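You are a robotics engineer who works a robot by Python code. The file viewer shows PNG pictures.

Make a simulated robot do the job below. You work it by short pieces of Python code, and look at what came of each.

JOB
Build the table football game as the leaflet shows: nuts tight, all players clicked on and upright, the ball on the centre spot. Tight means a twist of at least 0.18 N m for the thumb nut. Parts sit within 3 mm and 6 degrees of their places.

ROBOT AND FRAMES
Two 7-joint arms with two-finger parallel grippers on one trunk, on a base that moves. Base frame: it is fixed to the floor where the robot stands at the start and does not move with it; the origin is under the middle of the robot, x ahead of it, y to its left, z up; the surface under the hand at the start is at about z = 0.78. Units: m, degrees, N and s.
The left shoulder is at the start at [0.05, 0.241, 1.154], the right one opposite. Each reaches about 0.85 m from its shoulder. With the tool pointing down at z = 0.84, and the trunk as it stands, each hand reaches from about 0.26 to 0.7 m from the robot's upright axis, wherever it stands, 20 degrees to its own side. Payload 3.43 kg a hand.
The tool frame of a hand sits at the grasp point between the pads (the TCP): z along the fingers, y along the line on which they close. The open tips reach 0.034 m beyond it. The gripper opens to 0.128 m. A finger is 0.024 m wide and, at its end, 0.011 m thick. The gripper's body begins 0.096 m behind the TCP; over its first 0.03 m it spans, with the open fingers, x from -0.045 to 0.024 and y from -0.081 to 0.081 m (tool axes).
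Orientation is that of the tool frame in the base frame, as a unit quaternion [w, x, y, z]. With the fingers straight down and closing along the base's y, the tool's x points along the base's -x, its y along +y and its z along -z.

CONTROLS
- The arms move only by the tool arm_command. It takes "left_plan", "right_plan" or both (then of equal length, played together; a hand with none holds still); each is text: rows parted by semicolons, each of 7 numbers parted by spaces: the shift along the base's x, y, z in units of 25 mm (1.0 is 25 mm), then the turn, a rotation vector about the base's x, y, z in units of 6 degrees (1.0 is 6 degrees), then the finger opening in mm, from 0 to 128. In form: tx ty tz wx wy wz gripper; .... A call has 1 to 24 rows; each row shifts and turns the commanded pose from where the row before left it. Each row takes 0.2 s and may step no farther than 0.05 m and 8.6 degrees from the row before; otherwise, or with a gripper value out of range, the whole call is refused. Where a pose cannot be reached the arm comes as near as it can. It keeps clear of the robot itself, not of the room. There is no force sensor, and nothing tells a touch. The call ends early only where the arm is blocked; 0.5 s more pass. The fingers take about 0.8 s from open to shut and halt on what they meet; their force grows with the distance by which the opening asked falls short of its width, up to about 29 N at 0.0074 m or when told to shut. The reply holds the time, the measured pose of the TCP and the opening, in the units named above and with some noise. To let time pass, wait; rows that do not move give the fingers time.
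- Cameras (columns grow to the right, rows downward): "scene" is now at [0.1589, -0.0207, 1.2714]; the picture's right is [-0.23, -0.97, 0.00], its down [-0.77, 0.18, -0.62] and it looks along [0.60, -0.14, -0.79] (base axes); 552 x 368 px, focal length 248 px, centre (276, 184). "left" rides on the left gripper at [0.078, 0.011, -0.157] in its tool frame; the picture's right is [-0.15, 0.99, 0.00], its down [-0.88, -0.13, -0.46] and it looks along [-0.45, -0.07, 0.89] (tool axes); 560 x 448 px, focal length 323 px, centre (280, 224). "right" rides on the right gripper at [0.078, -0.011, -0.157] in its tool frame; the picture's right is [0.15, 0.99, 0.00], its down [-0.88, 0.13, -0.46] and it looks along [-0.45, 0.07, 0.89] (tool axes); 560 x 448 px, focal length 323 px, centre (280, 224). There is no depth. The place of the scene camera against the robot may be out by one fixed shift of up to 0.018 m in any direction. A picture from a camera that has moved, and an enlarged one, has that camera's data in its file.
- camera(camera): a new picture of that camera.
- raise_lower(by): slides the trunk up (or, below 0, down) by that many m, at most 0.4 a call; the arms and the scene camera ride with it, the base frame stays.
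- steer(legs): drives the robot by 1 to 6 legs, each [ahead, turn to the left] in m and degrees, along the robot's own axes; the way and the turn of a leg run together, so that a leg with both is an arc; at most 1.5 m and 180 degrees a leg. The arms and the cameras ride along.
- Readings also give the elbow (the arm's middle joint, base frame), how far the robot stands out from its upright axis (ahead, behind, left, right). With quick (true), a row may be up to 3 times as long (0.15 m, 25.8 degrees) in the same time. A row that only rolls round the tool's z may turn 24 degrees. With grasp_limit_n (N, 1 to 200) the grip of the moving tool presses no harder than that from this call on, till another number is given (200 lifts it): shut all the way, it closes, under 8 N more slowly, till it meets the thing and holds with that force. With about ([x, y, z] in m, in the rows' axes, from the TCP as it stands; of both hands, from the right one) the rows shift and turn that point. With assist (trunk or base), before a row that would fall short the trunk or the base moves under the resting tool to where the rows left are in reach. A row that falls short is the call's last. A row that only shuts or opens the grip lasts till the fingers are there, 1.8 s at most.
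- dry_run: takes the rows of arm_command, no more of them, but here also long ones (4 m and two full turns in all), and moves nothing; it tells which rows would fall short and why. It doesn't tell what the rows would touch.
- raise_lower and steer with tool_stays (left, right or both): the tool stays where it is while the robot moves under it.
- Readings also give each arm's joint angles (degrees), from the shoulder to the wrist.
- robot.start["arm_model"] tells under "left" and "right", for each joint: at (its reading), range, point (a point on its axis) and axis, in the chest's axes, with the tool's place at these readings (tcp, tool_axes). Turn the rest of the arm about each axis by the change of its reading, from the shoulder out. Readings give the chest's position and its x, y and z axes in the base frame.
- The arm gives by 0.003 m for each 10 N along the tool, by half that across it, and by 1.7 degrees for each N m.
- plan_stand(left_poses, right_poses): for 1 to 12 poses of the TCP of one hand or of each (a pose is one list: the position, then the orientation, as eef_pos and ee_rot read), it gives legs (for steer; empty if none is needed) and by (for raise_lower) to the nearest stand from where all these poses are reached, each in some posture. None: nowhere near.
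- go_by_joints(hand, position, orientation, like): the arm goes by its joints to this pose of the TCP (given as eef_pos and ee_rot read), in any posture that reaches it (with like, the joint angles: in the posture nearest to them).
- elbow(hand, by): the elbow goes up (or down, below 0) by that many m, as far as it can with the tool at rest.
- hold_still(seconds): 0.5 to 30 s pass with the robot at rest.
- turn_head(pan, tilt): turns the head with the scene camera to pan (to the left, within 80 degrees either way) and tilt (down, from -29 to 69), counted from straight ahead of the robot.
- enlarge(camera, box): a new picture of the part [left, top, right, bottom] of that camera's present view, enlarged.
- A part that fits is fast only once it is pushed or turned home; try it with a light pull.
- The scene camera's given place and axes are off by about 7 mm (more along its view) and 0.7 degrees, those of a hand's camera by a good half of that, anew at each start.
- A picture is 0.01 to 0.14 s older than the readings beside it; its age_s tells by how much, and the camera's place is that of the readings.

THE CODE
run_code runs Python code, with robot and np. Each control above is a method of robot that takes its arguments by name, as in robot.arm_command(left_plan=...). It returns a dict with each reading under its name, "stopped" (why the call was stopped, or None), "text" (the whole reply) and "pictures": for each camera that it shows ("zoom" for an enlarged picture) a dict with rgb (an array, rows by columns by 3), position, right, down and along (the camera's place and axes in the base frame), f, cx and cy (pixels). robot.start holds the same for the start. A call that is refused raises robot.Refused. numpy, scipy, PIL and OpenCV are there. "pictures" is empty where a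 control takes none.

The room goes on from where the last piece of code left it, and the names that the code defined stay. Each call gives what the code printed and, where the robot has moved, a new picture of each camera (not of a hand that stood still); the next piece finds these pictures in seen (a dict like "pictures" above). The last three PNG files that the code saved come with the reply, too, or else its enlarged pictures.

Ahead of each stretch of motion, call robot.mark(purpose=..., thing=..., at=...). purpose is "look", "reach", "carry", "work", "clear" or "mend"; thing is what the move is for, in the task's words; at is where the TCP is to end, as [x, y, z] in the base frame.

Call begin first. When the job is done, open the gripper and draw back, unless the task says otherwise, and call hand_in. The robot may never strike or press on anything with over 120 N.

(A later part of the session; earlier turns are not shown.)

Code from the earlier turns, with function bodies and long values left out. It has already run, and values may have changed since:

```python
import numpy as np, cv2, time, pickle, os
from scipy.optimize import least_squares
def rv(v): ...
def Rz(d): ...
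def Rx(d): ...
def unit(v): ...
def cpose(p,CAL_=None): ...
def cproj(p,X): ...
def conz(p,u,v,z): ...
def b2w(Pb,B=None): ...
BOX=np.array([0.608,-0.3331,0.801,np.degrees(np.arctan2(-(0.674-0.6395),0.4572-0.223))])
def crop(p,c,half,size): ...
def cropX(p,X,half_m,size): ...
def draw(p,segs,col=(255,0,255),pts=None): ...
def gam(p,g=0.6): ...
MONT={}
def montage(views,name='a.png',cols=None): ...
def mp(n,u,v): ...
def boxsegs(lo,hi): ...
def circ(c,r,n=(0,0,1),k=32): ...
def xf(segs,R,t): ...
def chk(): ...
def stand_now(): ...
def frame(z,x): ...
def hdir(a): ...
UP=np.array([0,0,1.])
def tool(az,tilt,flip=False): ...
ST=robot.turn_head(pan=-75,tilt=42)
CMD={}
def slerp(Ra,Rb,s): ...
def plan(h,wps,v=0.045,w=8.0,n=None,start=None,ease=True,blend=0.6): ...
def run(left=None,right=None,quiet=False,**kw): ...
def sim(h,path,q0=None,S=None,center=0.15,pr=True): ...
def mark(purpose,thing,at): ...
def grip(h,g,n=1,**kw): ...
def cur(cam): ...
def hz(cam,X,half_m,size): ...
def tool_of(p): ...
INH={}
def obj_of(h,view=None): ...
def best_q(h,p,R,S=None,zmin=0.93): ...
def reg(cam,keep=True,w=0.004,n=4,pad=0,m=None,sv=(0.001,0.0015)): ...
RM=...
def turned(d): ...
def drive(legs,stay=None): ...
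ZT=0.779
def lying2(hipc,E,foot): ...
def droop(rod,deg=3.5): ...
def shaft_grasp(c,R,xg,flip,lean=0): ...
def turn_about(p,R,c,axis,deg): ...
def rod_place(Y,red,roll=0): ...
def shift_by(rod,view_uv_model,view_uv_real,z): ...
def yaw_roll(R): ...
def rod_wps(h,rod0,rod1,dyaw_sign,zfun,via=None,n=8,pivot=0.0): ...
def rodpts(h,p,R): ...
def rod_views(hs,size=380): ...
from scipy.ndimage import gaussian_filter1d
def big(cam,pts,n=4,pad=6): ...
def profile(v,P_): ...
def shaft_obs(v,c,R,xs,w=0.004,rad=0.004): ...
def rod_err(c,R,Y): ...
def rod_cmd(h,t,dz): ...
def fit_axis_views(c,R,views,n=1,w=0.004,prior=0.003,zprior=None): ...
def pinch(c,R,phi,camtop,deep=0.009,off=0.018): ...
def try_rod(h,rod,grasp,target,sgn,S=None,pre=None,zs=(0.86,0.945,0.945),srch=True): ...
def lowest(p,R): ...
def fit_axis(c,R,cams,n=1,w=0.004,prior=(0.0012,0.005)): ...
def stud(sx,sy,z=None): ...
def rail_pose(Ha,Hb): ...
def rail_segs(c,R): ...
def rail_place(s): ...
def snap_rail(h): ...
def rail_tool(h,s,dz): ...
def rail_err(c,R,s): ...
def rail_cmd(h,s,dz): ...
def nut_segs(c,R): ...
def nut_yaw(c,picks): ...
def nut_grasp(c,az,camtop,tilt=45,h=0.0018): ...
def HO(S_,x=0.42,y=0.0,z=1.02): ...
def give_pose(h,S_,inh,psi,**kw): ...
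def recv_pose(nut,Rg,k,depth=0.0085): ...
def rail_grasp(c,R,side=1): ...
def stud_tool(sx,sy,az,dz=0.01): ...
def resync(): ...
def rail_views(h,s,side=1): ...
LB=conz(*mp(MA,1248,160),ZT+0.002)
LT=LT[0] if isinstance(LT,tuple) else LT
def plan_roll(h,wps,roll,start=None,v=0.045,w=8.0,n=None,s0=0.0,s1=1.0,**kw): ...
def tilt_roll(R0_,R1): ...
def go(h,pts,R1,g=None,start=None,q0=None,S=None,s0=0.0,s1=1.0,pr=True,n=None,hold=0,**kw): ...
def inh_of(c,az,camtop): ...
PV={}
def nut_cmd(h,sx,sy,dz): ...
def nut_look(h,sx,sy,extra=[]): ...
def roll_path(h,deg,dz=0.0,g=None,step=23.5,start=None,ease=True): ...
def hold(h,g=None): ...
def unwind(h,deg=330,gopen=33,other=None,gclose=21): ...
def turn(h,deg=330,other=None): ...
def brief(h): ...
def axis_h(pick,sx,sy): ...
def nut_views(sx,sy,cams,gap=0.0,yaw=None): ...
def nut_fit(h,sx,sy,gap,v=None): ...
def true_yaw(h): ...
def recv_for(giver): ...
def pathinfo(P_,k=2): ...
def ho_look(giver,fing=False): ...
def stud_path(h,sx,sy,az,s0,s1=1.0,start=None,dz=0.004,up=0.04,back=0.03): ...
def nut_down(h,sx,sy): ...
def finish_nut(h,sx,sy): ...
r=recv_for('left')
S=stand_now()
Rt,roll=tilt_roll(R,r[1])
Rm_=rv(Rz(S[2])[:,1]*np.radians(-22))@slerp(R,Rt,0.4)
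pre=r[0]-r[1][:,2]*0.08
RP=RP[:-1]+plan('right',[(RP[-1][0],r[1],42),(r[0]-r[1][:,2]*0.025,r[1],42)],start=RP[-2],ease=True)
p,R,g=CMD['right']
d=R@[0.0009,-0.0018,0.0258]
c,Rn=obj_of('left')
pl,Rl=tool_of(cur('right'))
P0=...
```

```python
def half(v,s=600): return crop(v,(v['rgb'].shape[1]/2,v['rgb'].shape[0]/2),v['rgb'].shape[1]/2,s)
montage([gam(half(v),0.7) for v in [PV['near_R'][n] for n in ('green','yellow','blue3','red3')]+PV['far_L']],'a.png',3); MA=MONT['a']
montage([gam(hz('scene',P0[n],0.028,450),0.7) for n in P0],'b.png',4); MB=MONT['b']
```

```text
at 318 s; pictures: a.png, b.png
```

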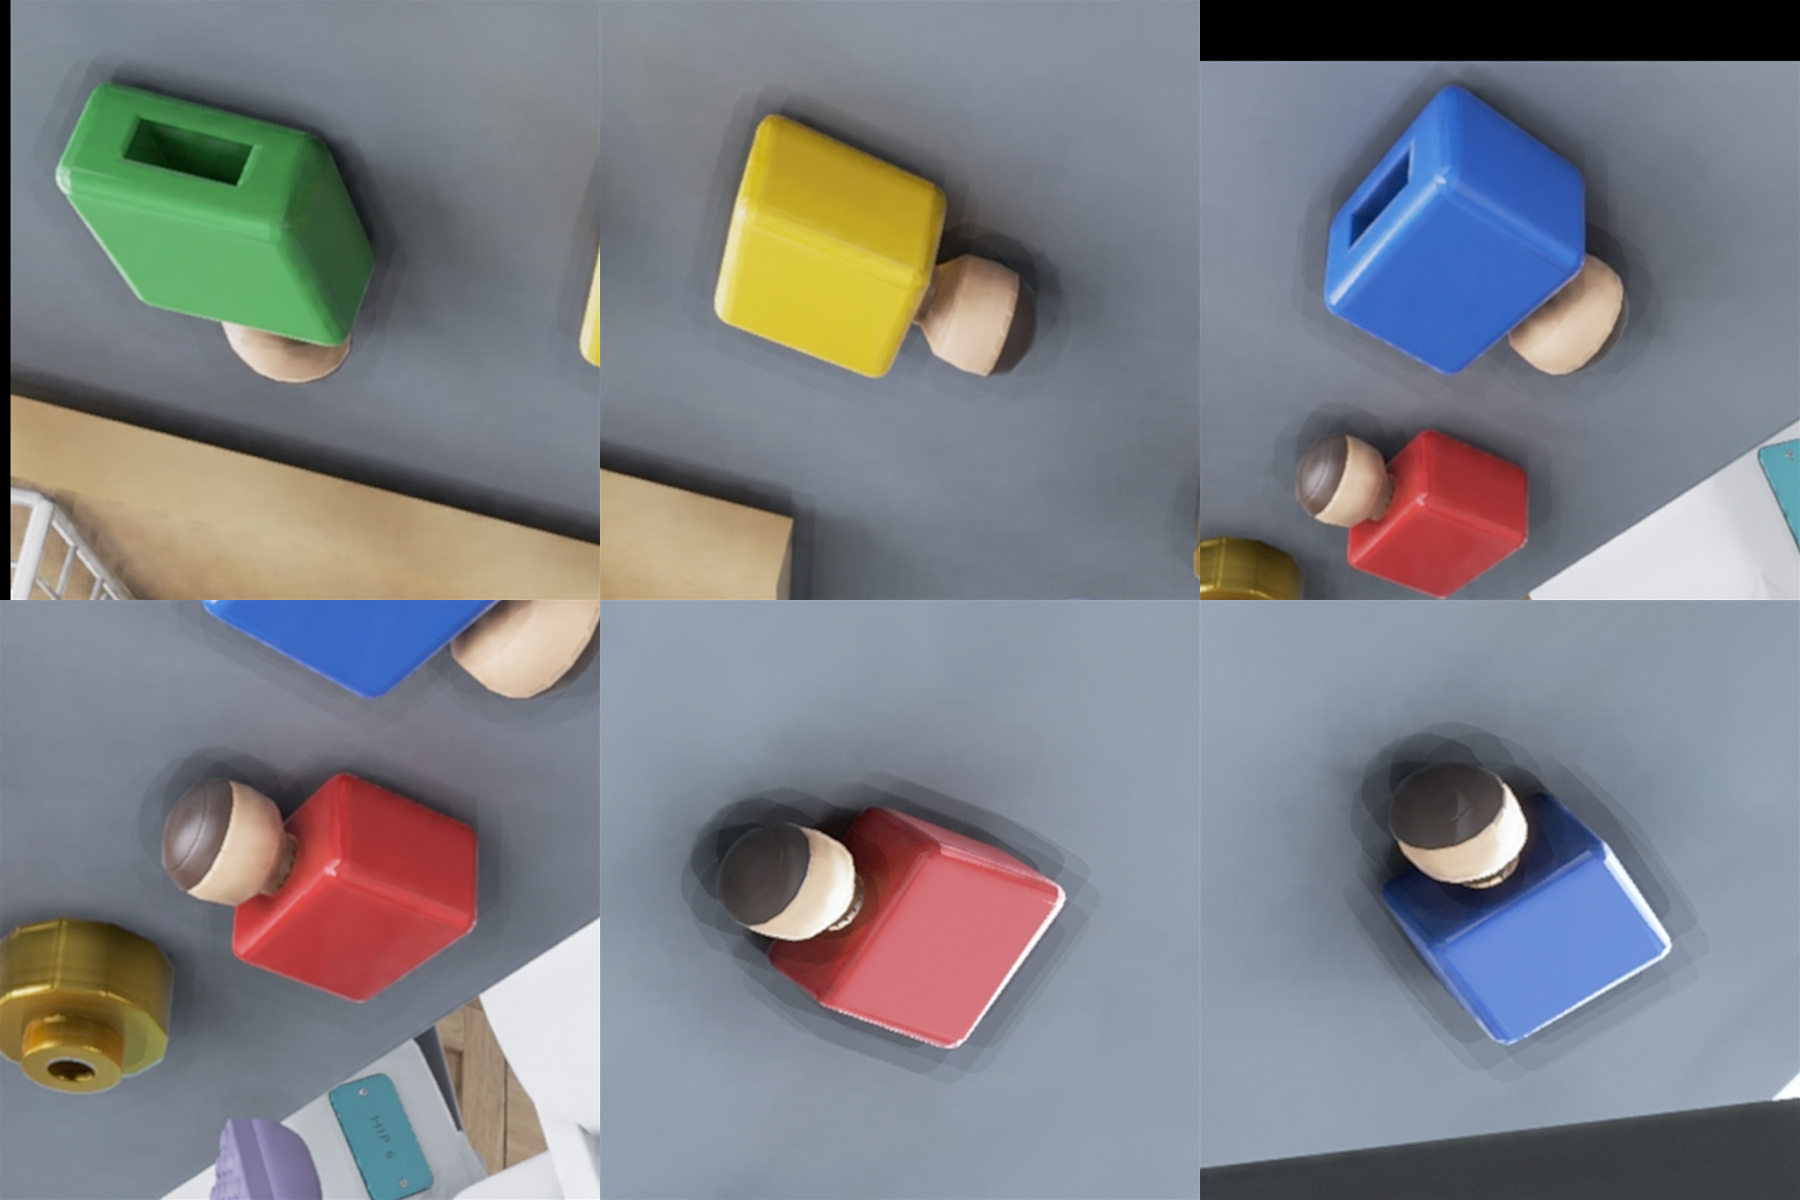

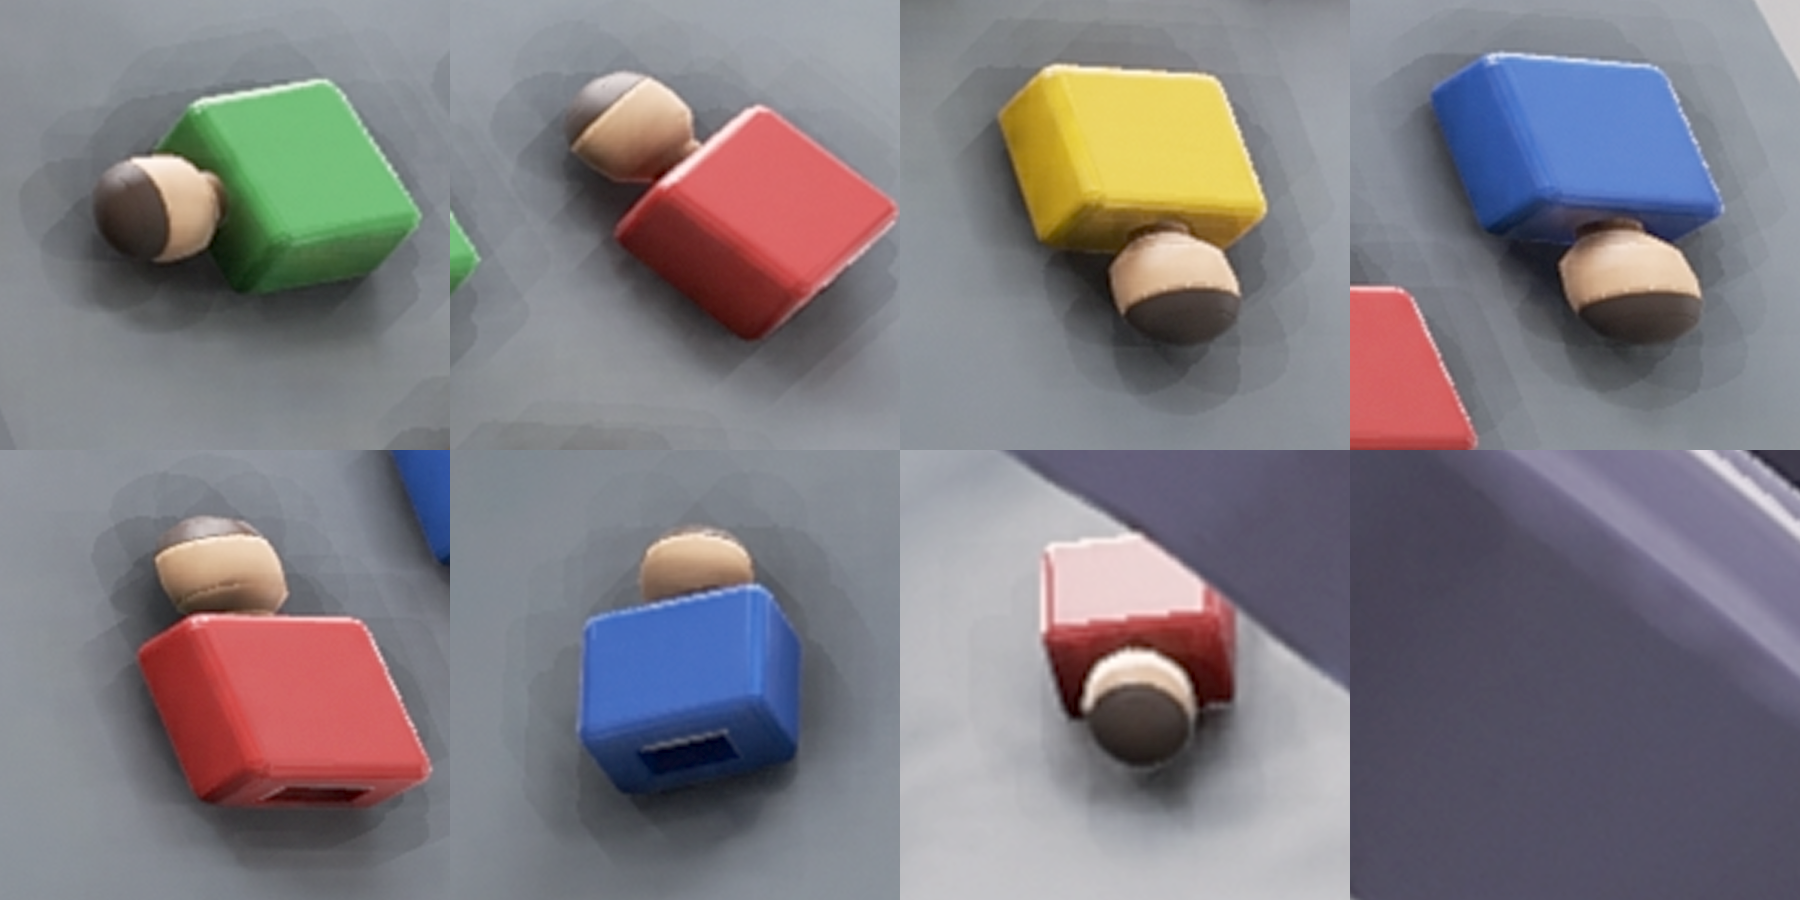

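```python
src='''
from scipy.spatial import ConvexHull
BD=dict(w=0.0105,t=0.0075,h=0.021,r=0.0015,hz=0.0295,hr=0.007,sw=0.0053,st=0.0028)
_u=np.array([[np.cos(a)*np.cos(b),np.sin(a)*np.cos(b),np.sin(b)] for a in np.radians([0,22,45,68,90]) for b in np.radians([0,22,45,68,90])])
_S=np.array([[sx,sy,sz] for sx in (1,-1) for sy in (1,-1) for sz in (1,-1) for _ in _u]); _U=np.tile(_u,(8,1))*_S
def body_segs(c,R):
    B=BD; S=boxsegs([-B['w'],-B['t'],0],[B['w'],B['t'],B['h']])+[np.array([[a*B['sw'],b*B['st'],0] for a,b in ((1,1),(1,-1),(-1,-1),(-1,1),(1,1))])]
    return xf(S,R,c)
def body_outline(v,c,R,B=None,step=0.0009):
    """samples of the silhouette: (kind, a, b): model point = f(B); returns list of (kind,S,U)"""
    B=B or BD; o=cpose(v)[0]; ob=R.T@(o-c); M_=_S*[B['w']-B['r'],B['t']-B['r'],B['h']/2-B['r']]+_U*B['r']+[0,0,B['h']/2]
    uv=cproj(v,M_@R.T+c); H=ConvexHull(uv).vertices; Ss=[];Us=[]; acc=0; hc=np.array([0,0,B['hz']])
    for i,j in zip(H,np.roll(H,-1)):
        L=np.linalg.norm(M_[j]-M_[i])
        while acc<L: s=acc/L; Ss.append(_S[i]*(1-s)+_S[j]*s); Us.append(_U[i]*(1-s)+_U[j]*s); acc+=step
        acc-=L
    Ss=np.array(Ss);Us=np.array(Us); P_=Ss*[B['w']-B['r'],B['t']-B['r'],B['h']/2-B['r']]+Us*B['r']+[0,0,B['h']/2]
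    d=P_-ob; d/=np.linalg.norm(d,axis=1)[:,None]; N=Us-d*(Us*d).sum(1)[:,None]; N/=np.linalg.norm(N,axis=1)[:,None]
    tang=np.roll(P_,-1,0)-np.roll(P_,1,0); N2=np.cross(tang,d); N2/=np.linalg.norm(N2,axis=1)[:,None]; N=N2*np.sign((N2*N).sum(1))[:,None]
    miss=np.linalg.norm(np.cross(hc-ob,d),axis=1); ok=miss>B['hr']+0.0008
    hd=unit(hc-ob); ring=circ([0,0,0],1,hd,40)[:-1]; Ph=hc+ring*B['hr']; from matplotlib.path import Path
    inside=np.array([cv2.pointPolygonTest(uv[H].astype(np.float32),tuple(map(float,q)),True) for q in cproj(v,Ph@R.T+c)]); px=v['f']/np.linalg.norm(ob)
    front=ob[2]>B['h']+0.01; okh=((inside<-0.0008*px)|front)&(ring[:,2]>-0.45)
    return dict(S=Ss[ok],U=Us[ok],N=N[ok],ring=ring[okh])
def outline_pts(O,B):
    return np.r_[O['S']*[B['w']-B['r'],B['t']-B['r'],B['h']/2-B['r']]+O['U']*B['r']+[0,0,B['h']/2],[0,0,B['hz']]+O['ring']*B['hr']],np.r_[O['N'],O['ring']]
def hidden(v,P_,boxes):
    """is the line of sight to P_ cut by one of the boxes (pos,R,lo,hi)"""
    o=cpose(v)[0]; out=np.zeros(len(P_),bool)
    for pos,Rb,lo,hi in boxes:
        a=Rb.T@(o-pos); d=(P_-o)@Rb; d[np.abs(d)<1e-9]=1e-9; t0=(np.array(lo)-a)/d; t1=(np.array(hi)-a)/d
        tn=np.minimum(t0,t1).max(1); tf=np.maximum(t0,t1).min(1); out|=(tn<tf)&(tn<1.0)&(tf>0)
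    return out
def finger_boxes(h,pad=0.0006):
    pos,R=tool_of(cur(h)); g=ST[h+'_grip_width']/2
    return [(pos,R,[-0.0125-pad,g-pad,-0.1],[0.0125+pad,g+0.018,0.034+pad]),(pos,R,[-0.0125-pad,-g-0.018,-0.1],[0.0125+pad,-g+pad,0.034+pad]),(pos,R,[-0.046,-0.082,-0.2],[0.025,0.082,-0.095])]
def colourness(pr,col):
    r,g,b=pr.T+8; s=r+g+b
    return {'r':(r-np.maximum(g,b))/s,'g':(g-np.maximum(r,b))/s*1.5,'b':(b-np.maximum(r,g))/s*1.5,'y':(np.minimum(r,g)-b)/s}[col]
def body_obs(v,c,R,col,w,boxes=(),B=None):
    B=B or BD; O=body_outline(v,c,R,B); P_,N=outline_pts(O,B); Pw=P_@R.T+c; Nw=N@R.T; nt=len(O['S']); ts=np.arange(-w-0.0006,w+0.00061,0.00005); keep=[]; X=[]
    hid=hidden(v,Pw,boxes)|hidden(v,Pw+Nw*0.0003,boxes) if len(boxes) else np.zeros(len(Pw),bool); sg=max(2,0.6*np.linalg.norm(cpose(v)[0]-c)/(6*(247.6 if v['cam']=='scene' else 322.6))/0.00005)
    for i in range(len(Pw)):
        if hid[i]: continue
        pr=profile(v,Pw[i]+ts[:,None]*Nw[i])
        if pr is None or pr.sum(1).min()==0: continue
        g=np.linalg.norm(gaussian_filter1d(np.sqrt(pr),sg,axis=0,order=1),axis=1)
        if i<nt: g=g*0.25+np.clip(-gaussian_filter1d(colourness(pr,col),sg,order=1),0,None)*14
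        g[:12]=0; g[-12:]=0; k=int(np.argmax(g*(1-0.3*(ts/ts[-1])**2)))
        if g[k]*sg<0.25 or k<=12 or k>=len(ts)-13: continue
        keep.append(i); X.append(Pw[i]+ts[k]*Nw[i])
    return O,np.array(keep,int),np.array(X).reshape(-1,3),Nw[keep] if keep else np.zeros((0,3)),nt
def body_fit(views,c,R,col,free,ws=(0.003,0.0012,0.0006),boxes=(),prior=(0.003,0.15),pr=True):
    """free: list of 6-vectors (shift, turn about the body's centre), world axes"""
    F=np.array(free,float); c0,R0_=c,R; m0=c0+R0_@[0,0,0.012]
    def pose(x):
        d=x@F; R_=rv(d[3:])@R0_; return m0+d[:3]-R_@[0,0,0.012],R_
    x=np.zeros(len(F)); sc=np.where(np.abs(F[:,3:]).sum(1)>0,prior[1],prior[0])
    for w in ws:
        ob=[body_obs(v,*pose(x),col,w,boxes) for v in views]
        def f(x):
            c_,R_=pose(x); return np.concatenate([(((outline_pts(O,BD)[0][k]@R_.T+c_)-X)*N).sum(1)/0.0002*np.where(k<nt,1,0.7)*v.get('w',1) for (O,k,X,N,nt),v in zip(ob,views)]+[x/sc])
        x=least_squares(f,x,x_scale=sc,loss='soft_l1').x; s=least_squares(f,x,x_scale=sc,loss='cauchy'); x=s.x
    e=np.abs(f(x)[:-len(F)]); sd=np.sqrt(np.diag(np.linalg.inv(s.jac.T@s.jac+1e-9*np.eye(len(F)))))*2; k_=np.where(sc==prior[1],57.3,1000)
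    if pr: print(f'  fit n={[len(o[1]) for o in ob]} in={np.mean(e<1.5):.2f} d={np.round(x*k_,1)} +-{np.round(sd*k_,1)}')
    return pose(x)
TABLE=[[1,0,0,0,0,0],[0,1,0,0,0,0],[0,0,0,0,0,1]]
def lying(mid,az):
    """body on the table, middle of the torso at mid, az = head to socket; y is up"""
    z=-hdir(az); R=np.stack([np.cross(UP,z),UP,z],1); return np.array([mid[0],mid[1],ZT+BD['t']])-z*BD['h']/2,R
def body_az(R): return float(np.degrees(np.arctan2(-R[1,2],-R[0,2])))
def body_draw(v,c,R,col=(255,0,255)):
    O=body_outline(v,c,R); P_,N=outline_pts(O,BD); Pw=P_@R.T+c; T=np.cross(N@R.T,Pw-cpose(v)[0]); T/=np.linalg.norm(T,axis=1)[:,None]
    return draw(v,[np.array([p-t*0.0003,p+t*0.0003]) for p,t in zip(Pw,T)]+body_segs(c,R)[-1:],col)
'''
src=src.replace("; from matplotlib.path import Path","")
open('lib15.py','w').write(src); exec(src)
pk=dict(green=((303,160),(157,207)),red2=((776,195),(630,127)),yellow=((1150,135),(1175,287)),blue3=((1607,130),(1630,285)),red3=((307,695),(220,572)),blue1=((675,660),(696,577)),redB=((1127,580),(1140,708)))
PL={}
for n,(a_,b_) in pk.items():
    m_=conz(*mp(MB,*a_),ZT+0.015); h_=conz(*mp(MB,*b_),ZT+0.0075); PL[n]=lying(m_,np.degrees(np.arctan2(*(m_-h_)[1::-1]))); print(n,np.round(m_,4),round(body_az(PL[n][1]),1),round(np.linalg.norm((m_-h_)[:2])*1000,1))
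m_=conz(*mp(MA,1557,945),ZT+0.015); h_=conz(*mp(MA,1460,822),ZT+0.0075); PL['blueB']=lying(m_,np.degrees(np.arctan2(*(m_-h_)[1::-1]))); print(m_,body_az(PL['blueB'][1]))
SV={n:hz('scene',PL[n][0]+PL[n][1]@[0,0,0.017],0.028,450) for n in pk}
for n in list(pk)[:6]: PL[n]=body_fit([SV[n]],*PL[n],n[0],TABLE)
montage([gam(body_draw(SV[n],*PL[n]),0.7) for n in pk]+[gam(body_draw(half(PV['far_L'][1],450),*PL['blueB']),0.7)],'b.png',4)
```

```text
green [ 0.4952 -0.6061  0.794 ] -94.3 15.6
red2 [ 0.4851 -0.6565  0.794 ] -163.5 16.9
yellow [ 0.446  -0.6118  0.794 ] -11.6 16.9
blue3 [ 0.3784 -0.6561  0.794 ] -14.8 16.8
red3 [ 0.3595 -0.6056  0.794 ] 161.8 18.1
blue1 [ 0.6666 -0.026   0.794 ] -174.1 19.2
redB [ 0.9564 -0.1653  0.794 ] -3.0 15.8
[ 0.9805 -0.2286  0.794 ] -32.31506581981444
  fit n=[103] in=0.83 d=[-0.6 -0.1  5.6] +-[0.1 0.1 0.8]
  fit n=[91] in=0.71 d=[ 0.6 -1.5  9.1] +-[0.1 0.2 0.7]
  fit n=[98] in=0.90 d=[-0.9 -1.1 -5.4] +-[0.1 0.1 0.7]
  fit n=[96] in=0.62 d=[-1.2  0.1 -2.7] +-[0.1 0.2 0.9]
  fit n=[90] in=0.66 d=[ 0.6 -1.5  6.1] +-[0.1 0.1 0.9]
  fit n=[98] in=0.83 d=[ 2.1  1.  -2.9] +-[0.2 0.1 0.9]
at 318 s; pictures: b.png
```

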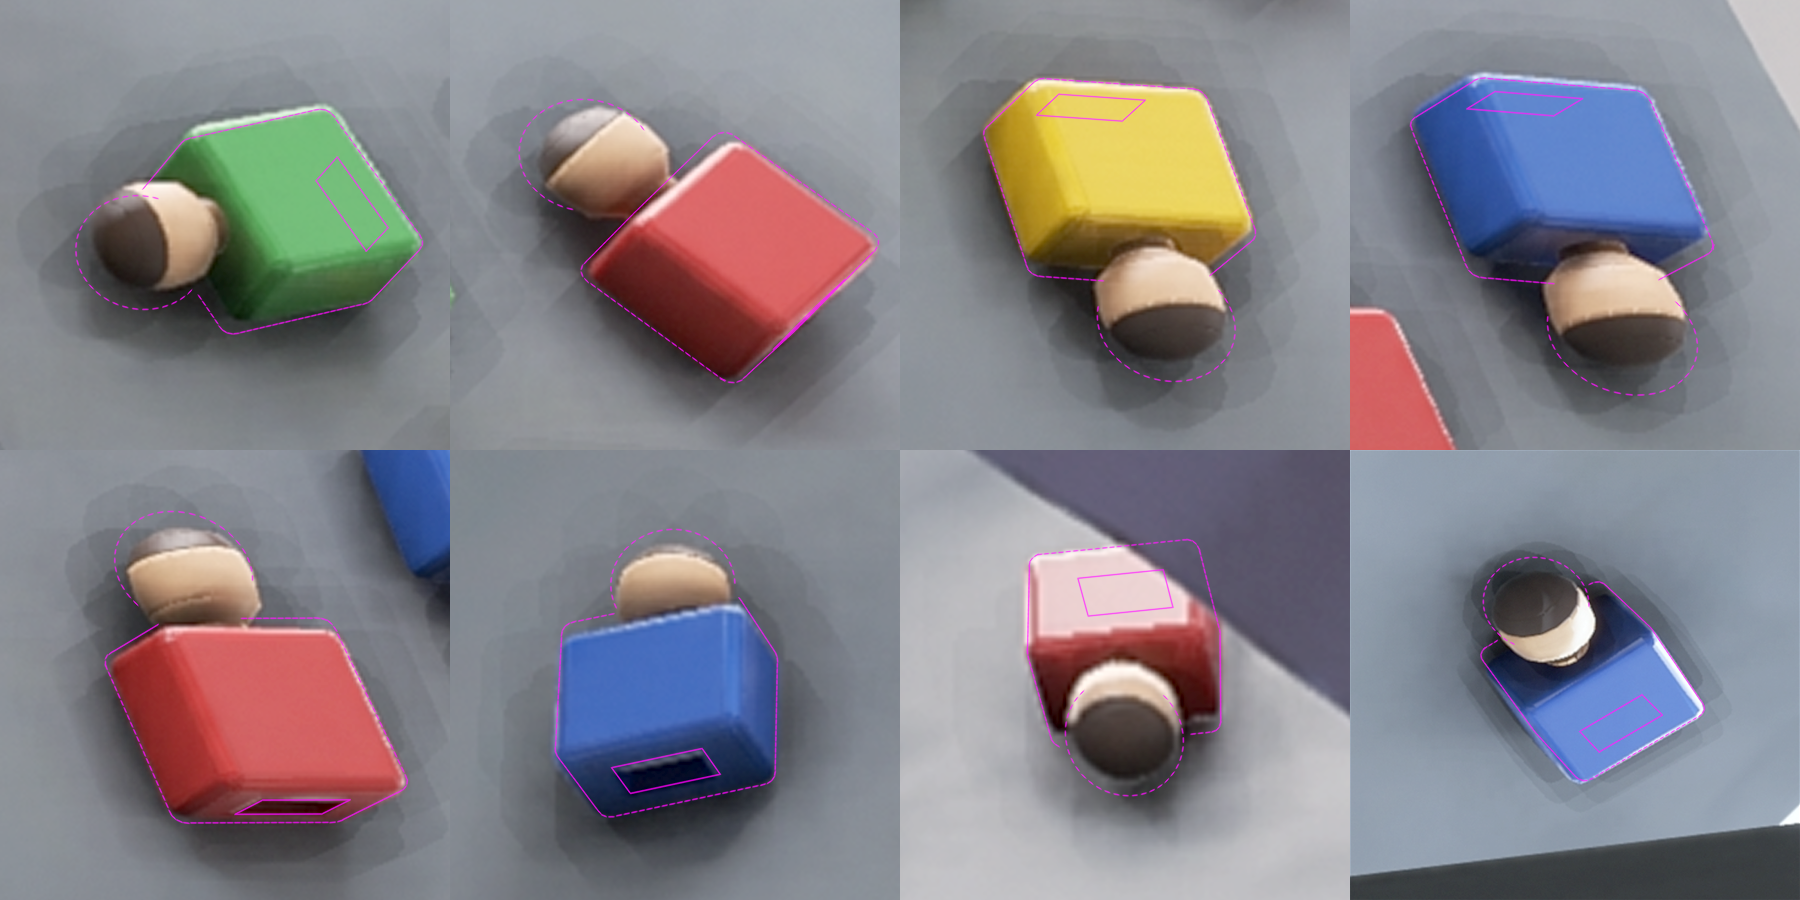

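```python
BD.update(h=0.0195,hz=0.027,hr=0.0066)
VS=[(n,SV[n]) for n in list(pk)[:6]]+[(n,PV[k][n]) for k in ('near_R',) for n in ('green','yellow','blue3','red3')]+[('redB',PV['far_L'][0]),('blueB',PV['far_L'][1])]
PS=[body_fit([v],*PL[n],n[0],TABLE,pr=False) for n,v in VS]
keys=['w','t','h','r','hz','hr']
for it in range(3):
    ob=[body_obs(v,*P_,n[0],0.001 if it==0 else 0.0006) for (n,v),P_ in zip(VS,PS)]
    def unp(x):
        B=dict(BD); B.update({k:BD[k]+x[i] for i,k in enumerate(keys)}); return B,[(c+[d[0],d[1],B['t']-BD['t']],Rz(d[2]*3000)@R) for (c,R),d in zip(PS,x[6:].reshape(-1,3))]
    def f(x):
        B,P_=unp(x); return np.concatenate([(((outline_pts(O,B)[0][k]@R.T+c)-X)*N).sum(1)/0.00015 for (O,k,X,N,nt),(c,R) in zip(ob,P_)])
    s=least_squares(f,np.zeros(6+3*len(VS)),x_scale=0.001,loss='cauchy'); B,PS=unp(s.x); BD.update(B); print({k:round(float(BD[k])*1000,2) for k in keys},np.median(np.abs(s.fun))*0.15)
for (n,v),P_ in zip(VS,PS): print(n,v['cam'],np.round(P_[0]+P_[1][:,2]*BD['h']/2,4),round(body_az(P_[1]),1))
montage([gam(body_draw(cropX(v,P_[0]+P_[1][:,2]*0.016,0.024,450),*P_),0.7) for (n,v),P_ in zip(VS,PS)],'b.png',4)
```

```text
{'w': 10.9, 't': 7.24, 'h': 20.14, 'r': 2.39, 'hz': 27.49, 'hr': 6.58} 0.10984149723958607
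{'w': 10.98, 't': 7.22, 'h': 20.24, 'r': 2.54, 'hz': 27.61, 'hr': 6.59} 0.10307260245107751
{'w': 11.01, 't': 7.21, 'h': 20.26, 'r': 2.59, 'hz': 27.65, 'hr': 6.6} 0.10383628852234751
green scene [ 0.4954 -0.6075  0.7862] -92.8
red2 scene [ 0.4856 -0.6584  0.7862] -158.0
yellow scene [ 0.446  -0.6138  0.7862] -17.2
blue3 scene [ 0.3784 -0.657   0.7862] -17.2
red3 scene [ 0.3598 -0.6073  0.7862] 166.0
blue1 scene [ 0.6678 -0.025   0.7862] -176.8
green right [ 0.4955 -0.6056  0.7862] -91.9
yellow right [ 0.4458 -0.6111  0.7862] -16.6
blue3 right [ 0.3784 -0.6553  0.7862] -18.0
red3 right [ 0.3595 -0.6053  0.7862] 167.2
redB left [ 0.9565 -0.1655  0.7862] -2.4
blueB left [ 0.9813 -0.2297  0.7862] -33.0
at 318 s; pictures: b.png
```

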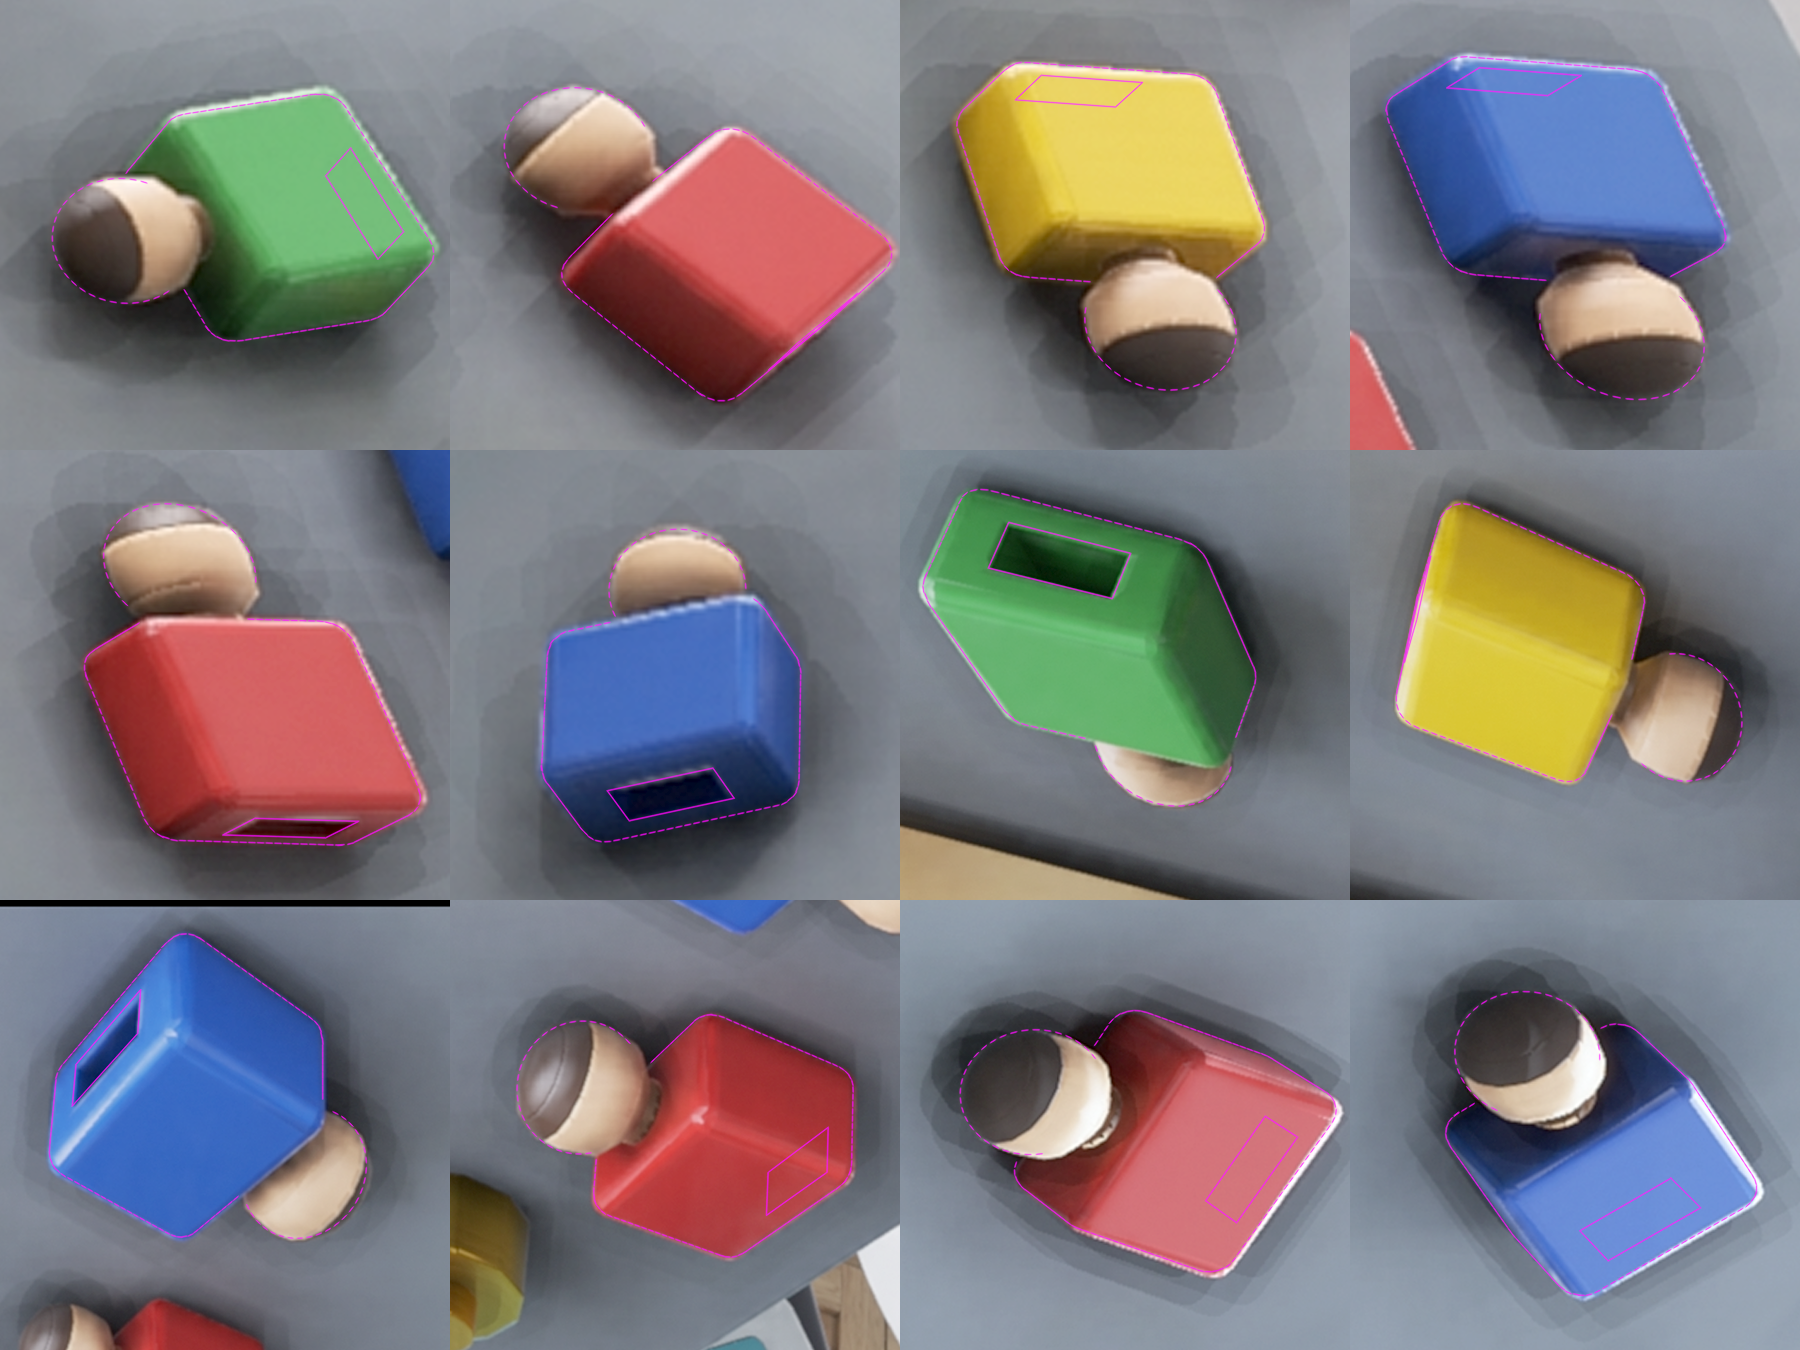

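```python
BD.update(w=0.011,t=0.0073,h=0.0202,r=0.0024,hz=0.0276,hr=0.0066)
seen_={}
for (n,v),P_ in zip(VS,PS): seen_.setdefault(n,[]).append(P_)
for n,L in seen_.items():
    m_=np.mean([c+R[:,2]*BD['h']/2 for c,R in L],0); a_=np.degrees(np.angle(np.mean([np.exp(1j*np.radians(body_az(R))) for c,R in L]))); PL[n]=lying(m_,a_)
src='''
def _grid(lo,hi,s):
    ax=[np.linspace(a,b,max(2,int(np.ceil((b-a)/s))+1)) for a,b in zip(lo,hi)]; P_=np.stack(np.meshgrid(*ax,indexing='ij'),-1).reshape(-1,3)
    return P_[(np.isclose(P_,lo)|np.isclose(P_,hi)).any(1)]
_BODY=np.r_[_grid([-0.047,-0.081,-0.16],[0.028,0.081,-0.096],0.008),_grid([-0.048,-0.048,-0.33],[0.048,0.048,-0.16],0.014)]
_CAM=_grid([0.055,-0.035,-0.195],[0.112,0.035,-0.143],0.008)
_F=np.r_[_grid([-0.012,0,-0.002],[0.012,0.011,0.034],0.004),_grid([-0.012,0,-0.096],[0.012,0.018,-0.002],0.006)]
def hand_pts(p,R,g):
    F=np.r_[_F+[0,g/2,0],(_F+[0,g/2,0])*[1,-1,1]]; return {k:P_@R.T+p for k,P_ in (('finger',F),('body',_BODY),('cam',_CAM))}
SLOT=dict(yk=(0,0.135),gk=(0,-0.135),b0=(-0.054,0.045),b1=(0,0.045),b2=(0.054,0.045),r0=(-0.054,-0.045),r1=(0,-0.045),r2=(0.054,-0.045))
ON={}   # slot -> player name
def obstacles(skip=(),on=None,lying_=None):
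    Rb=Rz(BOX[3]); o=np.array(BOX[:3]); O={}
    def bb(n,lo,hi): O[n]=(o,Rb,np.array(lo),np.array(hi))
    bb('base',[-0.1143,-0.228,-0.017],[0.1143,0.228,0])
    for s in (1,-1):
        bb(f'rail{s}',[s*0.1066-0.011,-0.19,0],[s*0.1066+0.011,0.19,0.0683]); bb(f'end{s}',[-0.1143,s*0.1845-0.0055,0],[0.1143,s*0.1845+0.0055,0.0545]); bb(f'goal{s}',[-0.046,s*0.204-0.024,0],[0.046,s*0.204+0.024,0.058])
        for t in (1,-1): bb(f'nut{s}{t}',[s*0.1066-0.013,t*0.174-0.013,0.068],[s*0.1066+0.013,t*0.174+0.013,0.085])
    for Y,s in ((0.135,-1),(0.045,1),(-0.045,-1),(-0.135,1)):
        bb(f'rod{Y}',[-0.146,Y-0.004,0.046],[0.146,Y+0.004,0.054]); bb(f'handle{Y}',[s*0.1785-0.0325,Y-0.01,0.04],[s*0.1785+0.0325,Y+0.01,0.06])
    on=ON if on is None else on
    for k,(X,Y) in SLOT.items():
        if k in skip: continue
        if k in on: bb(k,[X-0.011,Y-0.0075,0.005],[X+0.011,Y+0.0075,0.0755]); bb(k+'h',[X-0.0066,Y-0.0066,0.07],[X+0.0066,Y+0.0066,0.0895])
        else: bb(k,[X-0.01,Y-0.0075,0.005],[X+0.01,Y+0.0075,0.055]); bb(k+'t',[X-0.005,Y-0.0025,0.05],[X+0.005,Y+0.0025,0.064])
    for n in (lying_ if lying_ is not None else [n for n in PL if n not in on.values()]):
        if n not in skip: O[n]=(*PL[n],np.array([-0.011,-0.0073,0]),np.array([0.011,0.0073,0.0202])); O[n+'h']=(*PL[n],np.array([-0.0066,-0.0066,0.02]),np.array([0.0066,0.0066,0.0342]))
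    up=unit(LT-LB); O['leaflet']=(LB,frame(up,[0,1,0]),np.array([0,-0.002,0]),np.array([0.42,0.008,0.30])); O['leafbase']=(LB,np.eye(3),np.array([0,0,-0.002]),np.array([0.19,0.42,0.003]))
    return O
def clear(p,R,g,O,extra=None,table=True):
    best=(9,'','')
    parts=hand_pts(p,R,g)
    if extra is not None: parts['load']=extra
    for k,P_ in parts.items():
        if table and k!='finger' and k!='load': best=min(best,(P_[:,2].min()-ZT,k,'table'))
        lo_,hi_=P_.min(0),P_.max(0); mid=(lo_+hi_)/2; rad=np.linalg.norm(hi_-lo_)/2
        for n,(o,Rb,lo,hi) in O.items():
            q=(mid-o)@Rb
            if np.linalg.norm(np.maximum(np.maximum(lo-q,q-hi),0))-rad>best[0]: continue
            Q=(P_-o)@Rb; D=np.maximum(lo-Q,Q-hi); d=(np.linalg.norm(np.maximum(D,0),axis=1)+np.minimum(D.max(1),0)).min(); best=min(best,(d,k,n))
    return (round(float(best[0])*1000),)+best[1:]
def body_grasp(c,R,al,camtop,h=0.0022,zA=None):
    """tool pose for a lying body: tilt al toward the socket; lowest corner h over the table, zA along the body"""
    zA=zA if zA is not None else 0.0105+0.004*(45-al)/15*1.0
    Rt=tool(body_az(R),al,camtop); low=Rt[:,0]*(-np.sign(Rt[2,0]))*0.012; A=c+R[:,2]*zA; A[2]=ZT+h
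    return A-low-0.034*Rt[:,2],Rt
def inh_from(t,c,R): return (t[1].T@(c-t[0]),t[1].T@R)
def seat(k,side,dz=0.0,roll=0.0,dx=0.0):
    """body pose on slot k; side +1: the body's y (the hand's side) toward box +Y; roll about the rod (box X)"""
    Rb=Rz(BOX[3]); R=Rb@Rx(roll)@(np.eye(3) if side>0 else Rz(180)); return b2w([SLOT[k][0]+dx,SLOT[k][1],0.050])+R[:,2]*(RM['top']+dz),R
def tool_with(inh,c,R): Rt=R@inh[1].T; return c-Rt@inh[0],Rt
'''
open('lib16.py','w').write(src); exec(src)
print(frame(unit(LT-LB),[0,1,0]))
for n in PL:
    O=obstacles(skip=(n,))
    print(n,round(body_az(PL[n][1])))
    for ct in (True,False): print('   camtop',ct,[(al,)+clear(*body_grasp(*PL[n],al,ct),0.034,O) for al in (25,30,35,40,45,55)])
allon={k:'x' for k in SLOT}
for k in ('yk','b1','b0','gk'):
    O=obstacles(skip=(k,),on=allon,lying_=[])
    for side in (1,-1):
        for ct in (True,False):
            print(k,side,'camtop@pick',ct,[(al,)+clear(*tool_with(inh_from(body_grasp(*PL['yellow'],al,ct),*PL['yellow']),*seat(k,side)),0.030,{a:b for a,b in O.items() if a!=f'rod{SLOT[k][1]}'}) for al in (25,30,35,40,45,55)])
```

```text
[[-0.0004 -0.8807  0.4736]
 [ 1.      0.      0.0008]
 [-0.0007  0.4736  0.8807]]
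green -92
   camtop True [(25, 9, 'finger', 'yellow'), (30, 2, 'body', 'nut-1-1'), (35, -7, 'body', 'nut-1-1'), (40, -6, 'body', 'nut-1-1'), (45, -9, 'body', 'rail-1'), (55, -10, 'body', 'rail-1')]
   camtop False [(25, 9, 'finger', 'yellow'), (30, 9, 'finger', 'yellow'), (35, 3, 'finger', 'goal-1'), (40, -8, 'cam', 'rail-1'), (45, -9, 'cam', 'rail-1'), (55, -11, 'cam', 'rail-1')]
red2 -158
   camtop True [(25, 12, 'finger', 'green'), (30, 11, 'finger', 'green'), (35, 11, 'finger', 'green'), (40, 4, 'body', 'goal-1'), (45, -6, 'body', 'goal-1'), (55, -23, 'body', 'goal-1')]
   camtop False [(25, 12, 'finger', 'green'), (30, 11, 'finger', 'green'), (35, 11, 'finger', 'green'), (40, 11, 'finger', 'green'), (45, 5, 'cam', 'nut1-1'), (55, -12, 'body', 'goal-1')]
yellow -17
   camtop True [(25, 17, 'finger', 'green'), (30, 16, 'finger', 'green'), (35, 16, 'finger', 'green'), (40, 16, 'finger', 'green'), (45, 17, 'finger', 'green'), (55, 18, 'finger', 'green')]
   camtop False [(25, 17, 'finger', 'green'), (30, 16, 'finger', 'green'), (35, 16, 'finger', 'green'), (40, 16, 'finger', 'green'), (45, 17, 'finger', 'green'), (55, 18, 'finger', 'green')]
blue3 -18
   camtop True [(25, 9, 'finger', 'red3h'), (30, 9, 'finger', 'red3h'), (35, 9, 'finger', 'red3h'), (40, 9, 'finger', 'red3'), (45, 7, 'finger', 'red3'), (55, 5, 'finger', 'red3')]
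   camtop False [(25, 9, 'finger', 'red3h'), (30, 9, 'finger', 'red3h'), (35, 9, 'finger', 'red3h'), (40, 9, 'finger', 'red3'), (45, 7, 'finger', 'red3'), (55, 5, 'finger', 'red3')]
red3 167
   camtop True [(25, 8, 'finger', 'blue3h'), (30, 8, 'finger', 'blue3h'), (35, 8, 'finger', 'blue3h'), (40, 8, 'finger', 'blue3h'), (45, 7, 'finger', 'blue3'), (55, 6, 'finger', 'blue3')]
   camtop False [(25, 8, 'finger', 'blue3h'), (30, 8, 'finger', 'blue3h'), (35, 8, 'finger', 'blue3h'), (40, 8, 'finger', 'blue3h'), (45, 7, 'finger', 'blue3'), (55, 6, 'finger', 'blue3')]
blue1 -177
   camtop True [(25, 50, 'finger', 'goal1'), (30, 51, 'finger', 'goal1'), (35, 51, 'finger', 'goal1'), (40, 34, 'body', 'leaflet'), (45, 6, 'body', 'leaflet'), (55, -5, 'body', 'leaflet')]
   camtop False [(25, 50, 'finger', 'goal1'), (30, 35, 'cam', 'leaflet'), (35, 17, 'cam', 'leaflet'), (40, 0, 'cam', 'leaflet'), (45, -5, 'cam', 'leaflet'), (55, -5, 'cam', 'leaflet')]
redB -2
   camtop True [(25, -5, 'body', 'leaflet'), (30, -5, 'body', 'leaflet'), (35, -4, 'body', 'leaflet'), (40, -3, 'body', 'leaflet'), (45, 3, 'body', 'leaflet'), (55, 4, 'body', 'nut11')]
   camtop False [(25, -5, 'body', 'leaflet'), (30, -5, 'body', 'leaflet'), (35, -4, 'body', 'leaflet'), (40, -6, 'cam', 'nut11'), (45, -8, 'cam', 'rail1'), (55, -11, 'cam', 'rail1')]
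blueB -33
   camtop True [(25, 8, 'body', 'leaflet'), (30, 1, 'body', 'leaflet'), (35, -3, 'body', 'leaflet'), (40, -3, 'body', 'leaflet'), (45, -4, 'body', 'leaflet'), (55, -5, 'body', 'leaflet')]
   camtop False [(25, 17, 'body', 'leaflet'), (30, 10, 'body', 'leaflet'), (35, 3, 'body', 'leaflet'), (40, 0, 'body', 'leaflet'), (45, -5, 'body', 'leaflet'), (55, -4, 'body', 'leaflet')]
yk 1 camtop@pick True [(25, 9, 'finger', 'goal1'), (30, 11, 'finger', 'goal1'), (35, 13, 'finger', 'goal1'), (40, 15, 'finger', 'goal1'), (45, 17, 'finger', 'goal1'), (55, 20, 'finger', 'goal1')]
yk 1 camtop@pick False [(25, 9, 'finger', 'goal1'), (30, 11, 'finger', 'goal1'), (35, 13, 'finger', 'goal1'), (40, 15, 'finger', 'goal1'), (45, 17, 'finger', 'goal1'), (55, 20, 'finger', 'goal1')]
yk -1 camtop@pick True [(25, -3, 'cam', 'r1h'), (30, 2, 'cam', 'r1h'), (35, 8, 'cam', 'r1h'), (40, 16, 'cam', 'r1h'), (45, 23, 'finger', 'b1h'), (55, 34, 'finger', 'b1h')]
yk -1 camtop@pick False [(25, 0, 'body', 'r0h'), (30, 9, 'finger', 'b1h'), (35, 13, 'finger', 'b1h'), (40, 18, 'finger', 'b1h'), (45, 23, 'finger', 'b1h'), (55, 34, 'finger', 'b1h')]
b1 1 camtop@pick True [(25, 8, 'finger', 'ykh'), (30, 9, 'finger', 'ykh'), (35, 13, 'finger', 'ykh'), (40, 17, 'finger', 'b0'), (45, 17, 'finger', 'b0'), (55, 17, 'finger', 'b0')]
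b1 1 camtop@pick False [(25, 8, 'finger', 'ykh'), (30, 9, 'finger', 'ykh'), (35, 13, 'finger', 'ykh'), (40, 17, 'finger', 'b0'), (45, 17, 'finger', 'b0'), (55, 17, 'finger', 'b0')]
b1 -1 camtop@pick True [(25, -10, 'cam', 'goal-1'), (30, 2, 'cam', 'goal-1'), (35, 8, 'cam', 'gkh'), (40, 16, 'cam', 'gkh'), (45, 17, 'finger', 'b2'), (55, 17, 'finger', 'b2')]
b1 -1 camtop@pick False [(25, 0, 'body', 'gkh'), (30, 9, 'finger', 'r1h'), (35, 13, 'finger', 'r1h'), (40, 17, 'finger', 'b0'), (45, 17, 'finger', 'b2'), (55, 17, 'finger', 'b2')]
b0 1 camtop@pick True [(25, 5, 'body', 'nut-11'), (30, 9, 'finger', 'rail-1'), (35, 9, 'finger', 'rail-1'), (40, 9, 'finger', 'rail-1'), (45, 10, 'finger', 'rail-1'), (55, 13, 'finger', 'rail-1')]
b0 1 camtop@pick False [(25, -6, 'body', 'nut-11'), (30, -2, 'body', 'nut-11'), (35, 9, 'finger', 'rail-1'), (40, 9, 'finger', 'rail-1'), (45, 10, 'finger', 'rail-1'), (55, 13, 'finger', 'rail-1')]
b0 -1 camtop@pick True [(25, -10, 'cam', 'goal-1'), (30, 2, 'cam', 'goal-1'), (35, 5, 'cam', 'nut-1-1'), (40, 5, 'cam', 'nut-1-1'), (45, 10, 'finger', 'rail-1'), (55, 13, 'finger', 'rail-1')]
b0 -1 camtop@pick False [(25, 0, 'body', 'gkh'), (30, 9, 'finger', 'rail-1'), (35, 9, 'finger', 'rail-1'), (40, 9, 'finger', 'rail-1'), (45, 10, 'finger', 'rail-1'), (55, 13, 'finger', 'rail-1')]
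gk 1 camtop@pick True [(25, -3, 'cam', 'b1h'), (30, 2, 'cam', 'b1h'), (35, 8, 'cam', 'b1h'), (40, 16, 'cam', 'b1h'), (45, 23, 'finger', 'r1h'), (55, 34, 'finger', 'r1h')]
gk 1 camtop@pick False [(25, 0, 'body', 'b0h'), (30, 9, 'finger', 'r1h'), (35, 13, 'finger', 'r1h'), (40, 18, 'finger', 'r1h'), (45, 23, 'finger', 'r1h'), (55, 34, 'finger', 'r1h')]
gk -1 camtop@pick True [(25, 9, 'finger', 'goal-1'), (30, 11, 'finger', 'goal-1'), (35, 13, 'finger', 'goal-1'), (40, 15, 'finger', 'goal-1'), (45, 17, 'finger', 'goal-1'), (55, 20, 'finger', 'goal-1')]
gk -1 camtop@pick False [(25, 9, 'finger', 'goal-1'), (30, 11, 'finger', 'goal-1'), (35, 13, 'finger', 'goal-1'), (40, 15, 'finger', 'goal-1'), (45, 17, 'finger', 'goal-1'), (55, 20, 'finger', 'goal-1')]
at 318 s; pictures: none, as the robot has not moved
```

```python
def bq(h,t,S,zmin=0.93):
    o=best_q(h,*t,S=S,zmin=zmin)
    if isinstance(o,str) or not o: return '-'
    o=[x for x in o if x[0][0]>-20]
    return ' '.join(f'{x[0]}m{x[1]}' for x in sorted(o,key=lambda x:-x[0][5])) or '-'
S=stand_now()
AL=dict(green=(30,False),red2=(35,False),yellow=(45,False),blue3=(45,False),red3=(35,False),blue1=(33,False),redB=(50,True),blueB=(28,False))
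for n,(al,ct) in AL.items():
    t=body_grasp(*PL[n],al,ct); print(n,al,ct)
    for nm,S_ in (('N',S),('N+.12',S+[0,0,0,0.12]),('d-20',turned(-20)),('d+25',turned(25)),('d+47',turned(47))):
        for h in ('left','right'):
            s=bq(h,t,S_)
            if s!='-': print('    ',nm,h,s)
```

```text
green 30 False
     N right [96, 39, -122, 107, -110, 88, -28]m24 [88, 41, -113, 107, 66, -94, 150]m21
     N+.12 right [72, 36, -113, 93, -125, 84, -29]m31 [66, 37, -104, 93, 49, -89, 147]m24
     d-20 left [93, -1, -120, 75, -90, 33, -159]m12 [72, 4, -90, 75, 66, -55, 14]m27
     d-20 right [92, 11, -117, 85, -107, 85, -41]m29 [92, 11, -117, 85, 73, -85, 139]m29
     d+25 right [87, 82, -116, 129, -122, 95, -23]m19 [60, 83, -87, 129, 57, -99, 155]m16
     d+47 right [100, 131, -129, 139, -137, 99, -38]m13 [148, 46, 131, 139, -132, 37, 19]m13 [144, 44, 132, 139, 46, -34, -156]m13 [100, 131, -129, 139, 43, -99, 142]m13
red2 35 False
     N right [92, 32, -124, 65, -76, 96, -5]m19 [98, -17, 140, 65, -157, -72, 129]m5
     N+.12 right [74, 23, -121, 44, -81, 88, -12]m26 [47, -11, 41, 44, -64, -102, 126]m12
     d+25 right [97, -2, 124, 93, 42, 59, -73]m21 [97, -2, 124, 93, -138, -59, 107]m21
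     d+47 right [39, 113, -89, 103, -79, 77, -1]m34 [72, 17, 108, 103, 75, 72, -103]m39 [72, 17, 108, 103, -105, -72, 77]m39
yellow 45 False
     N+.12 right [71, 63, -140, 120, 159, 60, -54]m4 [165, 119, 143, 120, -15, -48, 81]m4
     d-20 right [14, 46, -40, 127, 16, -66, 42]m25
     d+25 right [159, 70, 109, 146, 141, 73, -29]m6 [-9, 109, -80, 146, 141, 71, -33]m6 [-9, 109, -80, 146, -39, -71, 147]m6 [159, 70, 109, 146, -39, -73, 151]m6
     d+47 right [154, 82, 78, 138, 127, 98, -3]m13 [-2, 99, -124, 138, 125, 94, -5]m13 [23, 104, -146, 138, -57, -88, 170]m1
blue3 45 False
     N right [76, 105, -129, 142, -11, -43, 93]m10
     N+.12 right [41, 81, -112, 121, 146, 51, -57]m18 [161, 101, 133, 121, 148, 45, -69]m9 [161, 101, 133, 121, -32, -45, 111]m9
     d-20 right [-11, 47, -12, 132, -156, 60, -154]m7 [-11, 47, -12, 132, 24, -60, 26]m20
     d+25 right [155, 71, 93, 141, 123, 80, -17]m11 [37, 120, -134, 141, 120, 57, -32]m11 [37, 120, -134, 141, -60, -57, 148]m11 [155, 71, 93, 141, -57, -80, 163]m8
     d+47 right [82, 95, 138, 128, 118, 104, 2]m8
red3 35 False
     N right [94, 56, -121, 95, -69, 90, 33]m24 [94, 56, -121, 95, 111, -90, -147]m24
     N+.12 right [71, 49, -112, 79, -77, 82, 28]m32 [56, 51, -88, 79, 90, -93, -151]m21
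     d-20 right [93, 21, -125, 71, -60, 92, 22]m22 [86, 25, -112, 71, 110, -98, -155]m16
     d+25 right [10, 105, -52, 113, -68, 76, 30]m39 [94, 1, 121, 113, 61, 66, -71]m24 [94, 1, 121, 113, -119, -66, 109]m24 [70, 101, -102, 113, 102, -88, -146]m26
     d+47 right [4, 123, -91, 116, -40, 43, -3]m23 [133, 51, 111, 116, 17, 36, -51]m35 [69, 134, -116, 116, 102, -78, -159]m12 [67, 25, 115, 116, -100, -82, 85]m31
blue1 33 False
     N left [88, 23, -129, 36, -45, 97, 21]m18 [84, 25, -116, 36, 124, -100, -157]m15
     d-20 left [93, 64, -122, 69, -58, 90, 33]m24 [93, 64, -122, 69, 122, -90, -147]m24
redB 50 True
     N left [80, 13, -114, 41, -132, 35, 76]m32 [71, 15, -90, 41, 34, -40, -114]m37
     d-20 left [88, 48, -125, 75, -147, 42, 101]m17 [63, 52, -83, 75, 25, -51, -99]m63
     d+47 right [87, 37, -124, 66, -140, 50, 104]m23 [68, 41, -89, 66, 26, -59, -92]m56
blueB 28 False
     d-20 left [84, 10, 126, 23, 77, 48, 141]m20 [84, 10, 126, 23, -103, -48, -39]m20
at 318 s; pictures: none, as the robot has not moved
```

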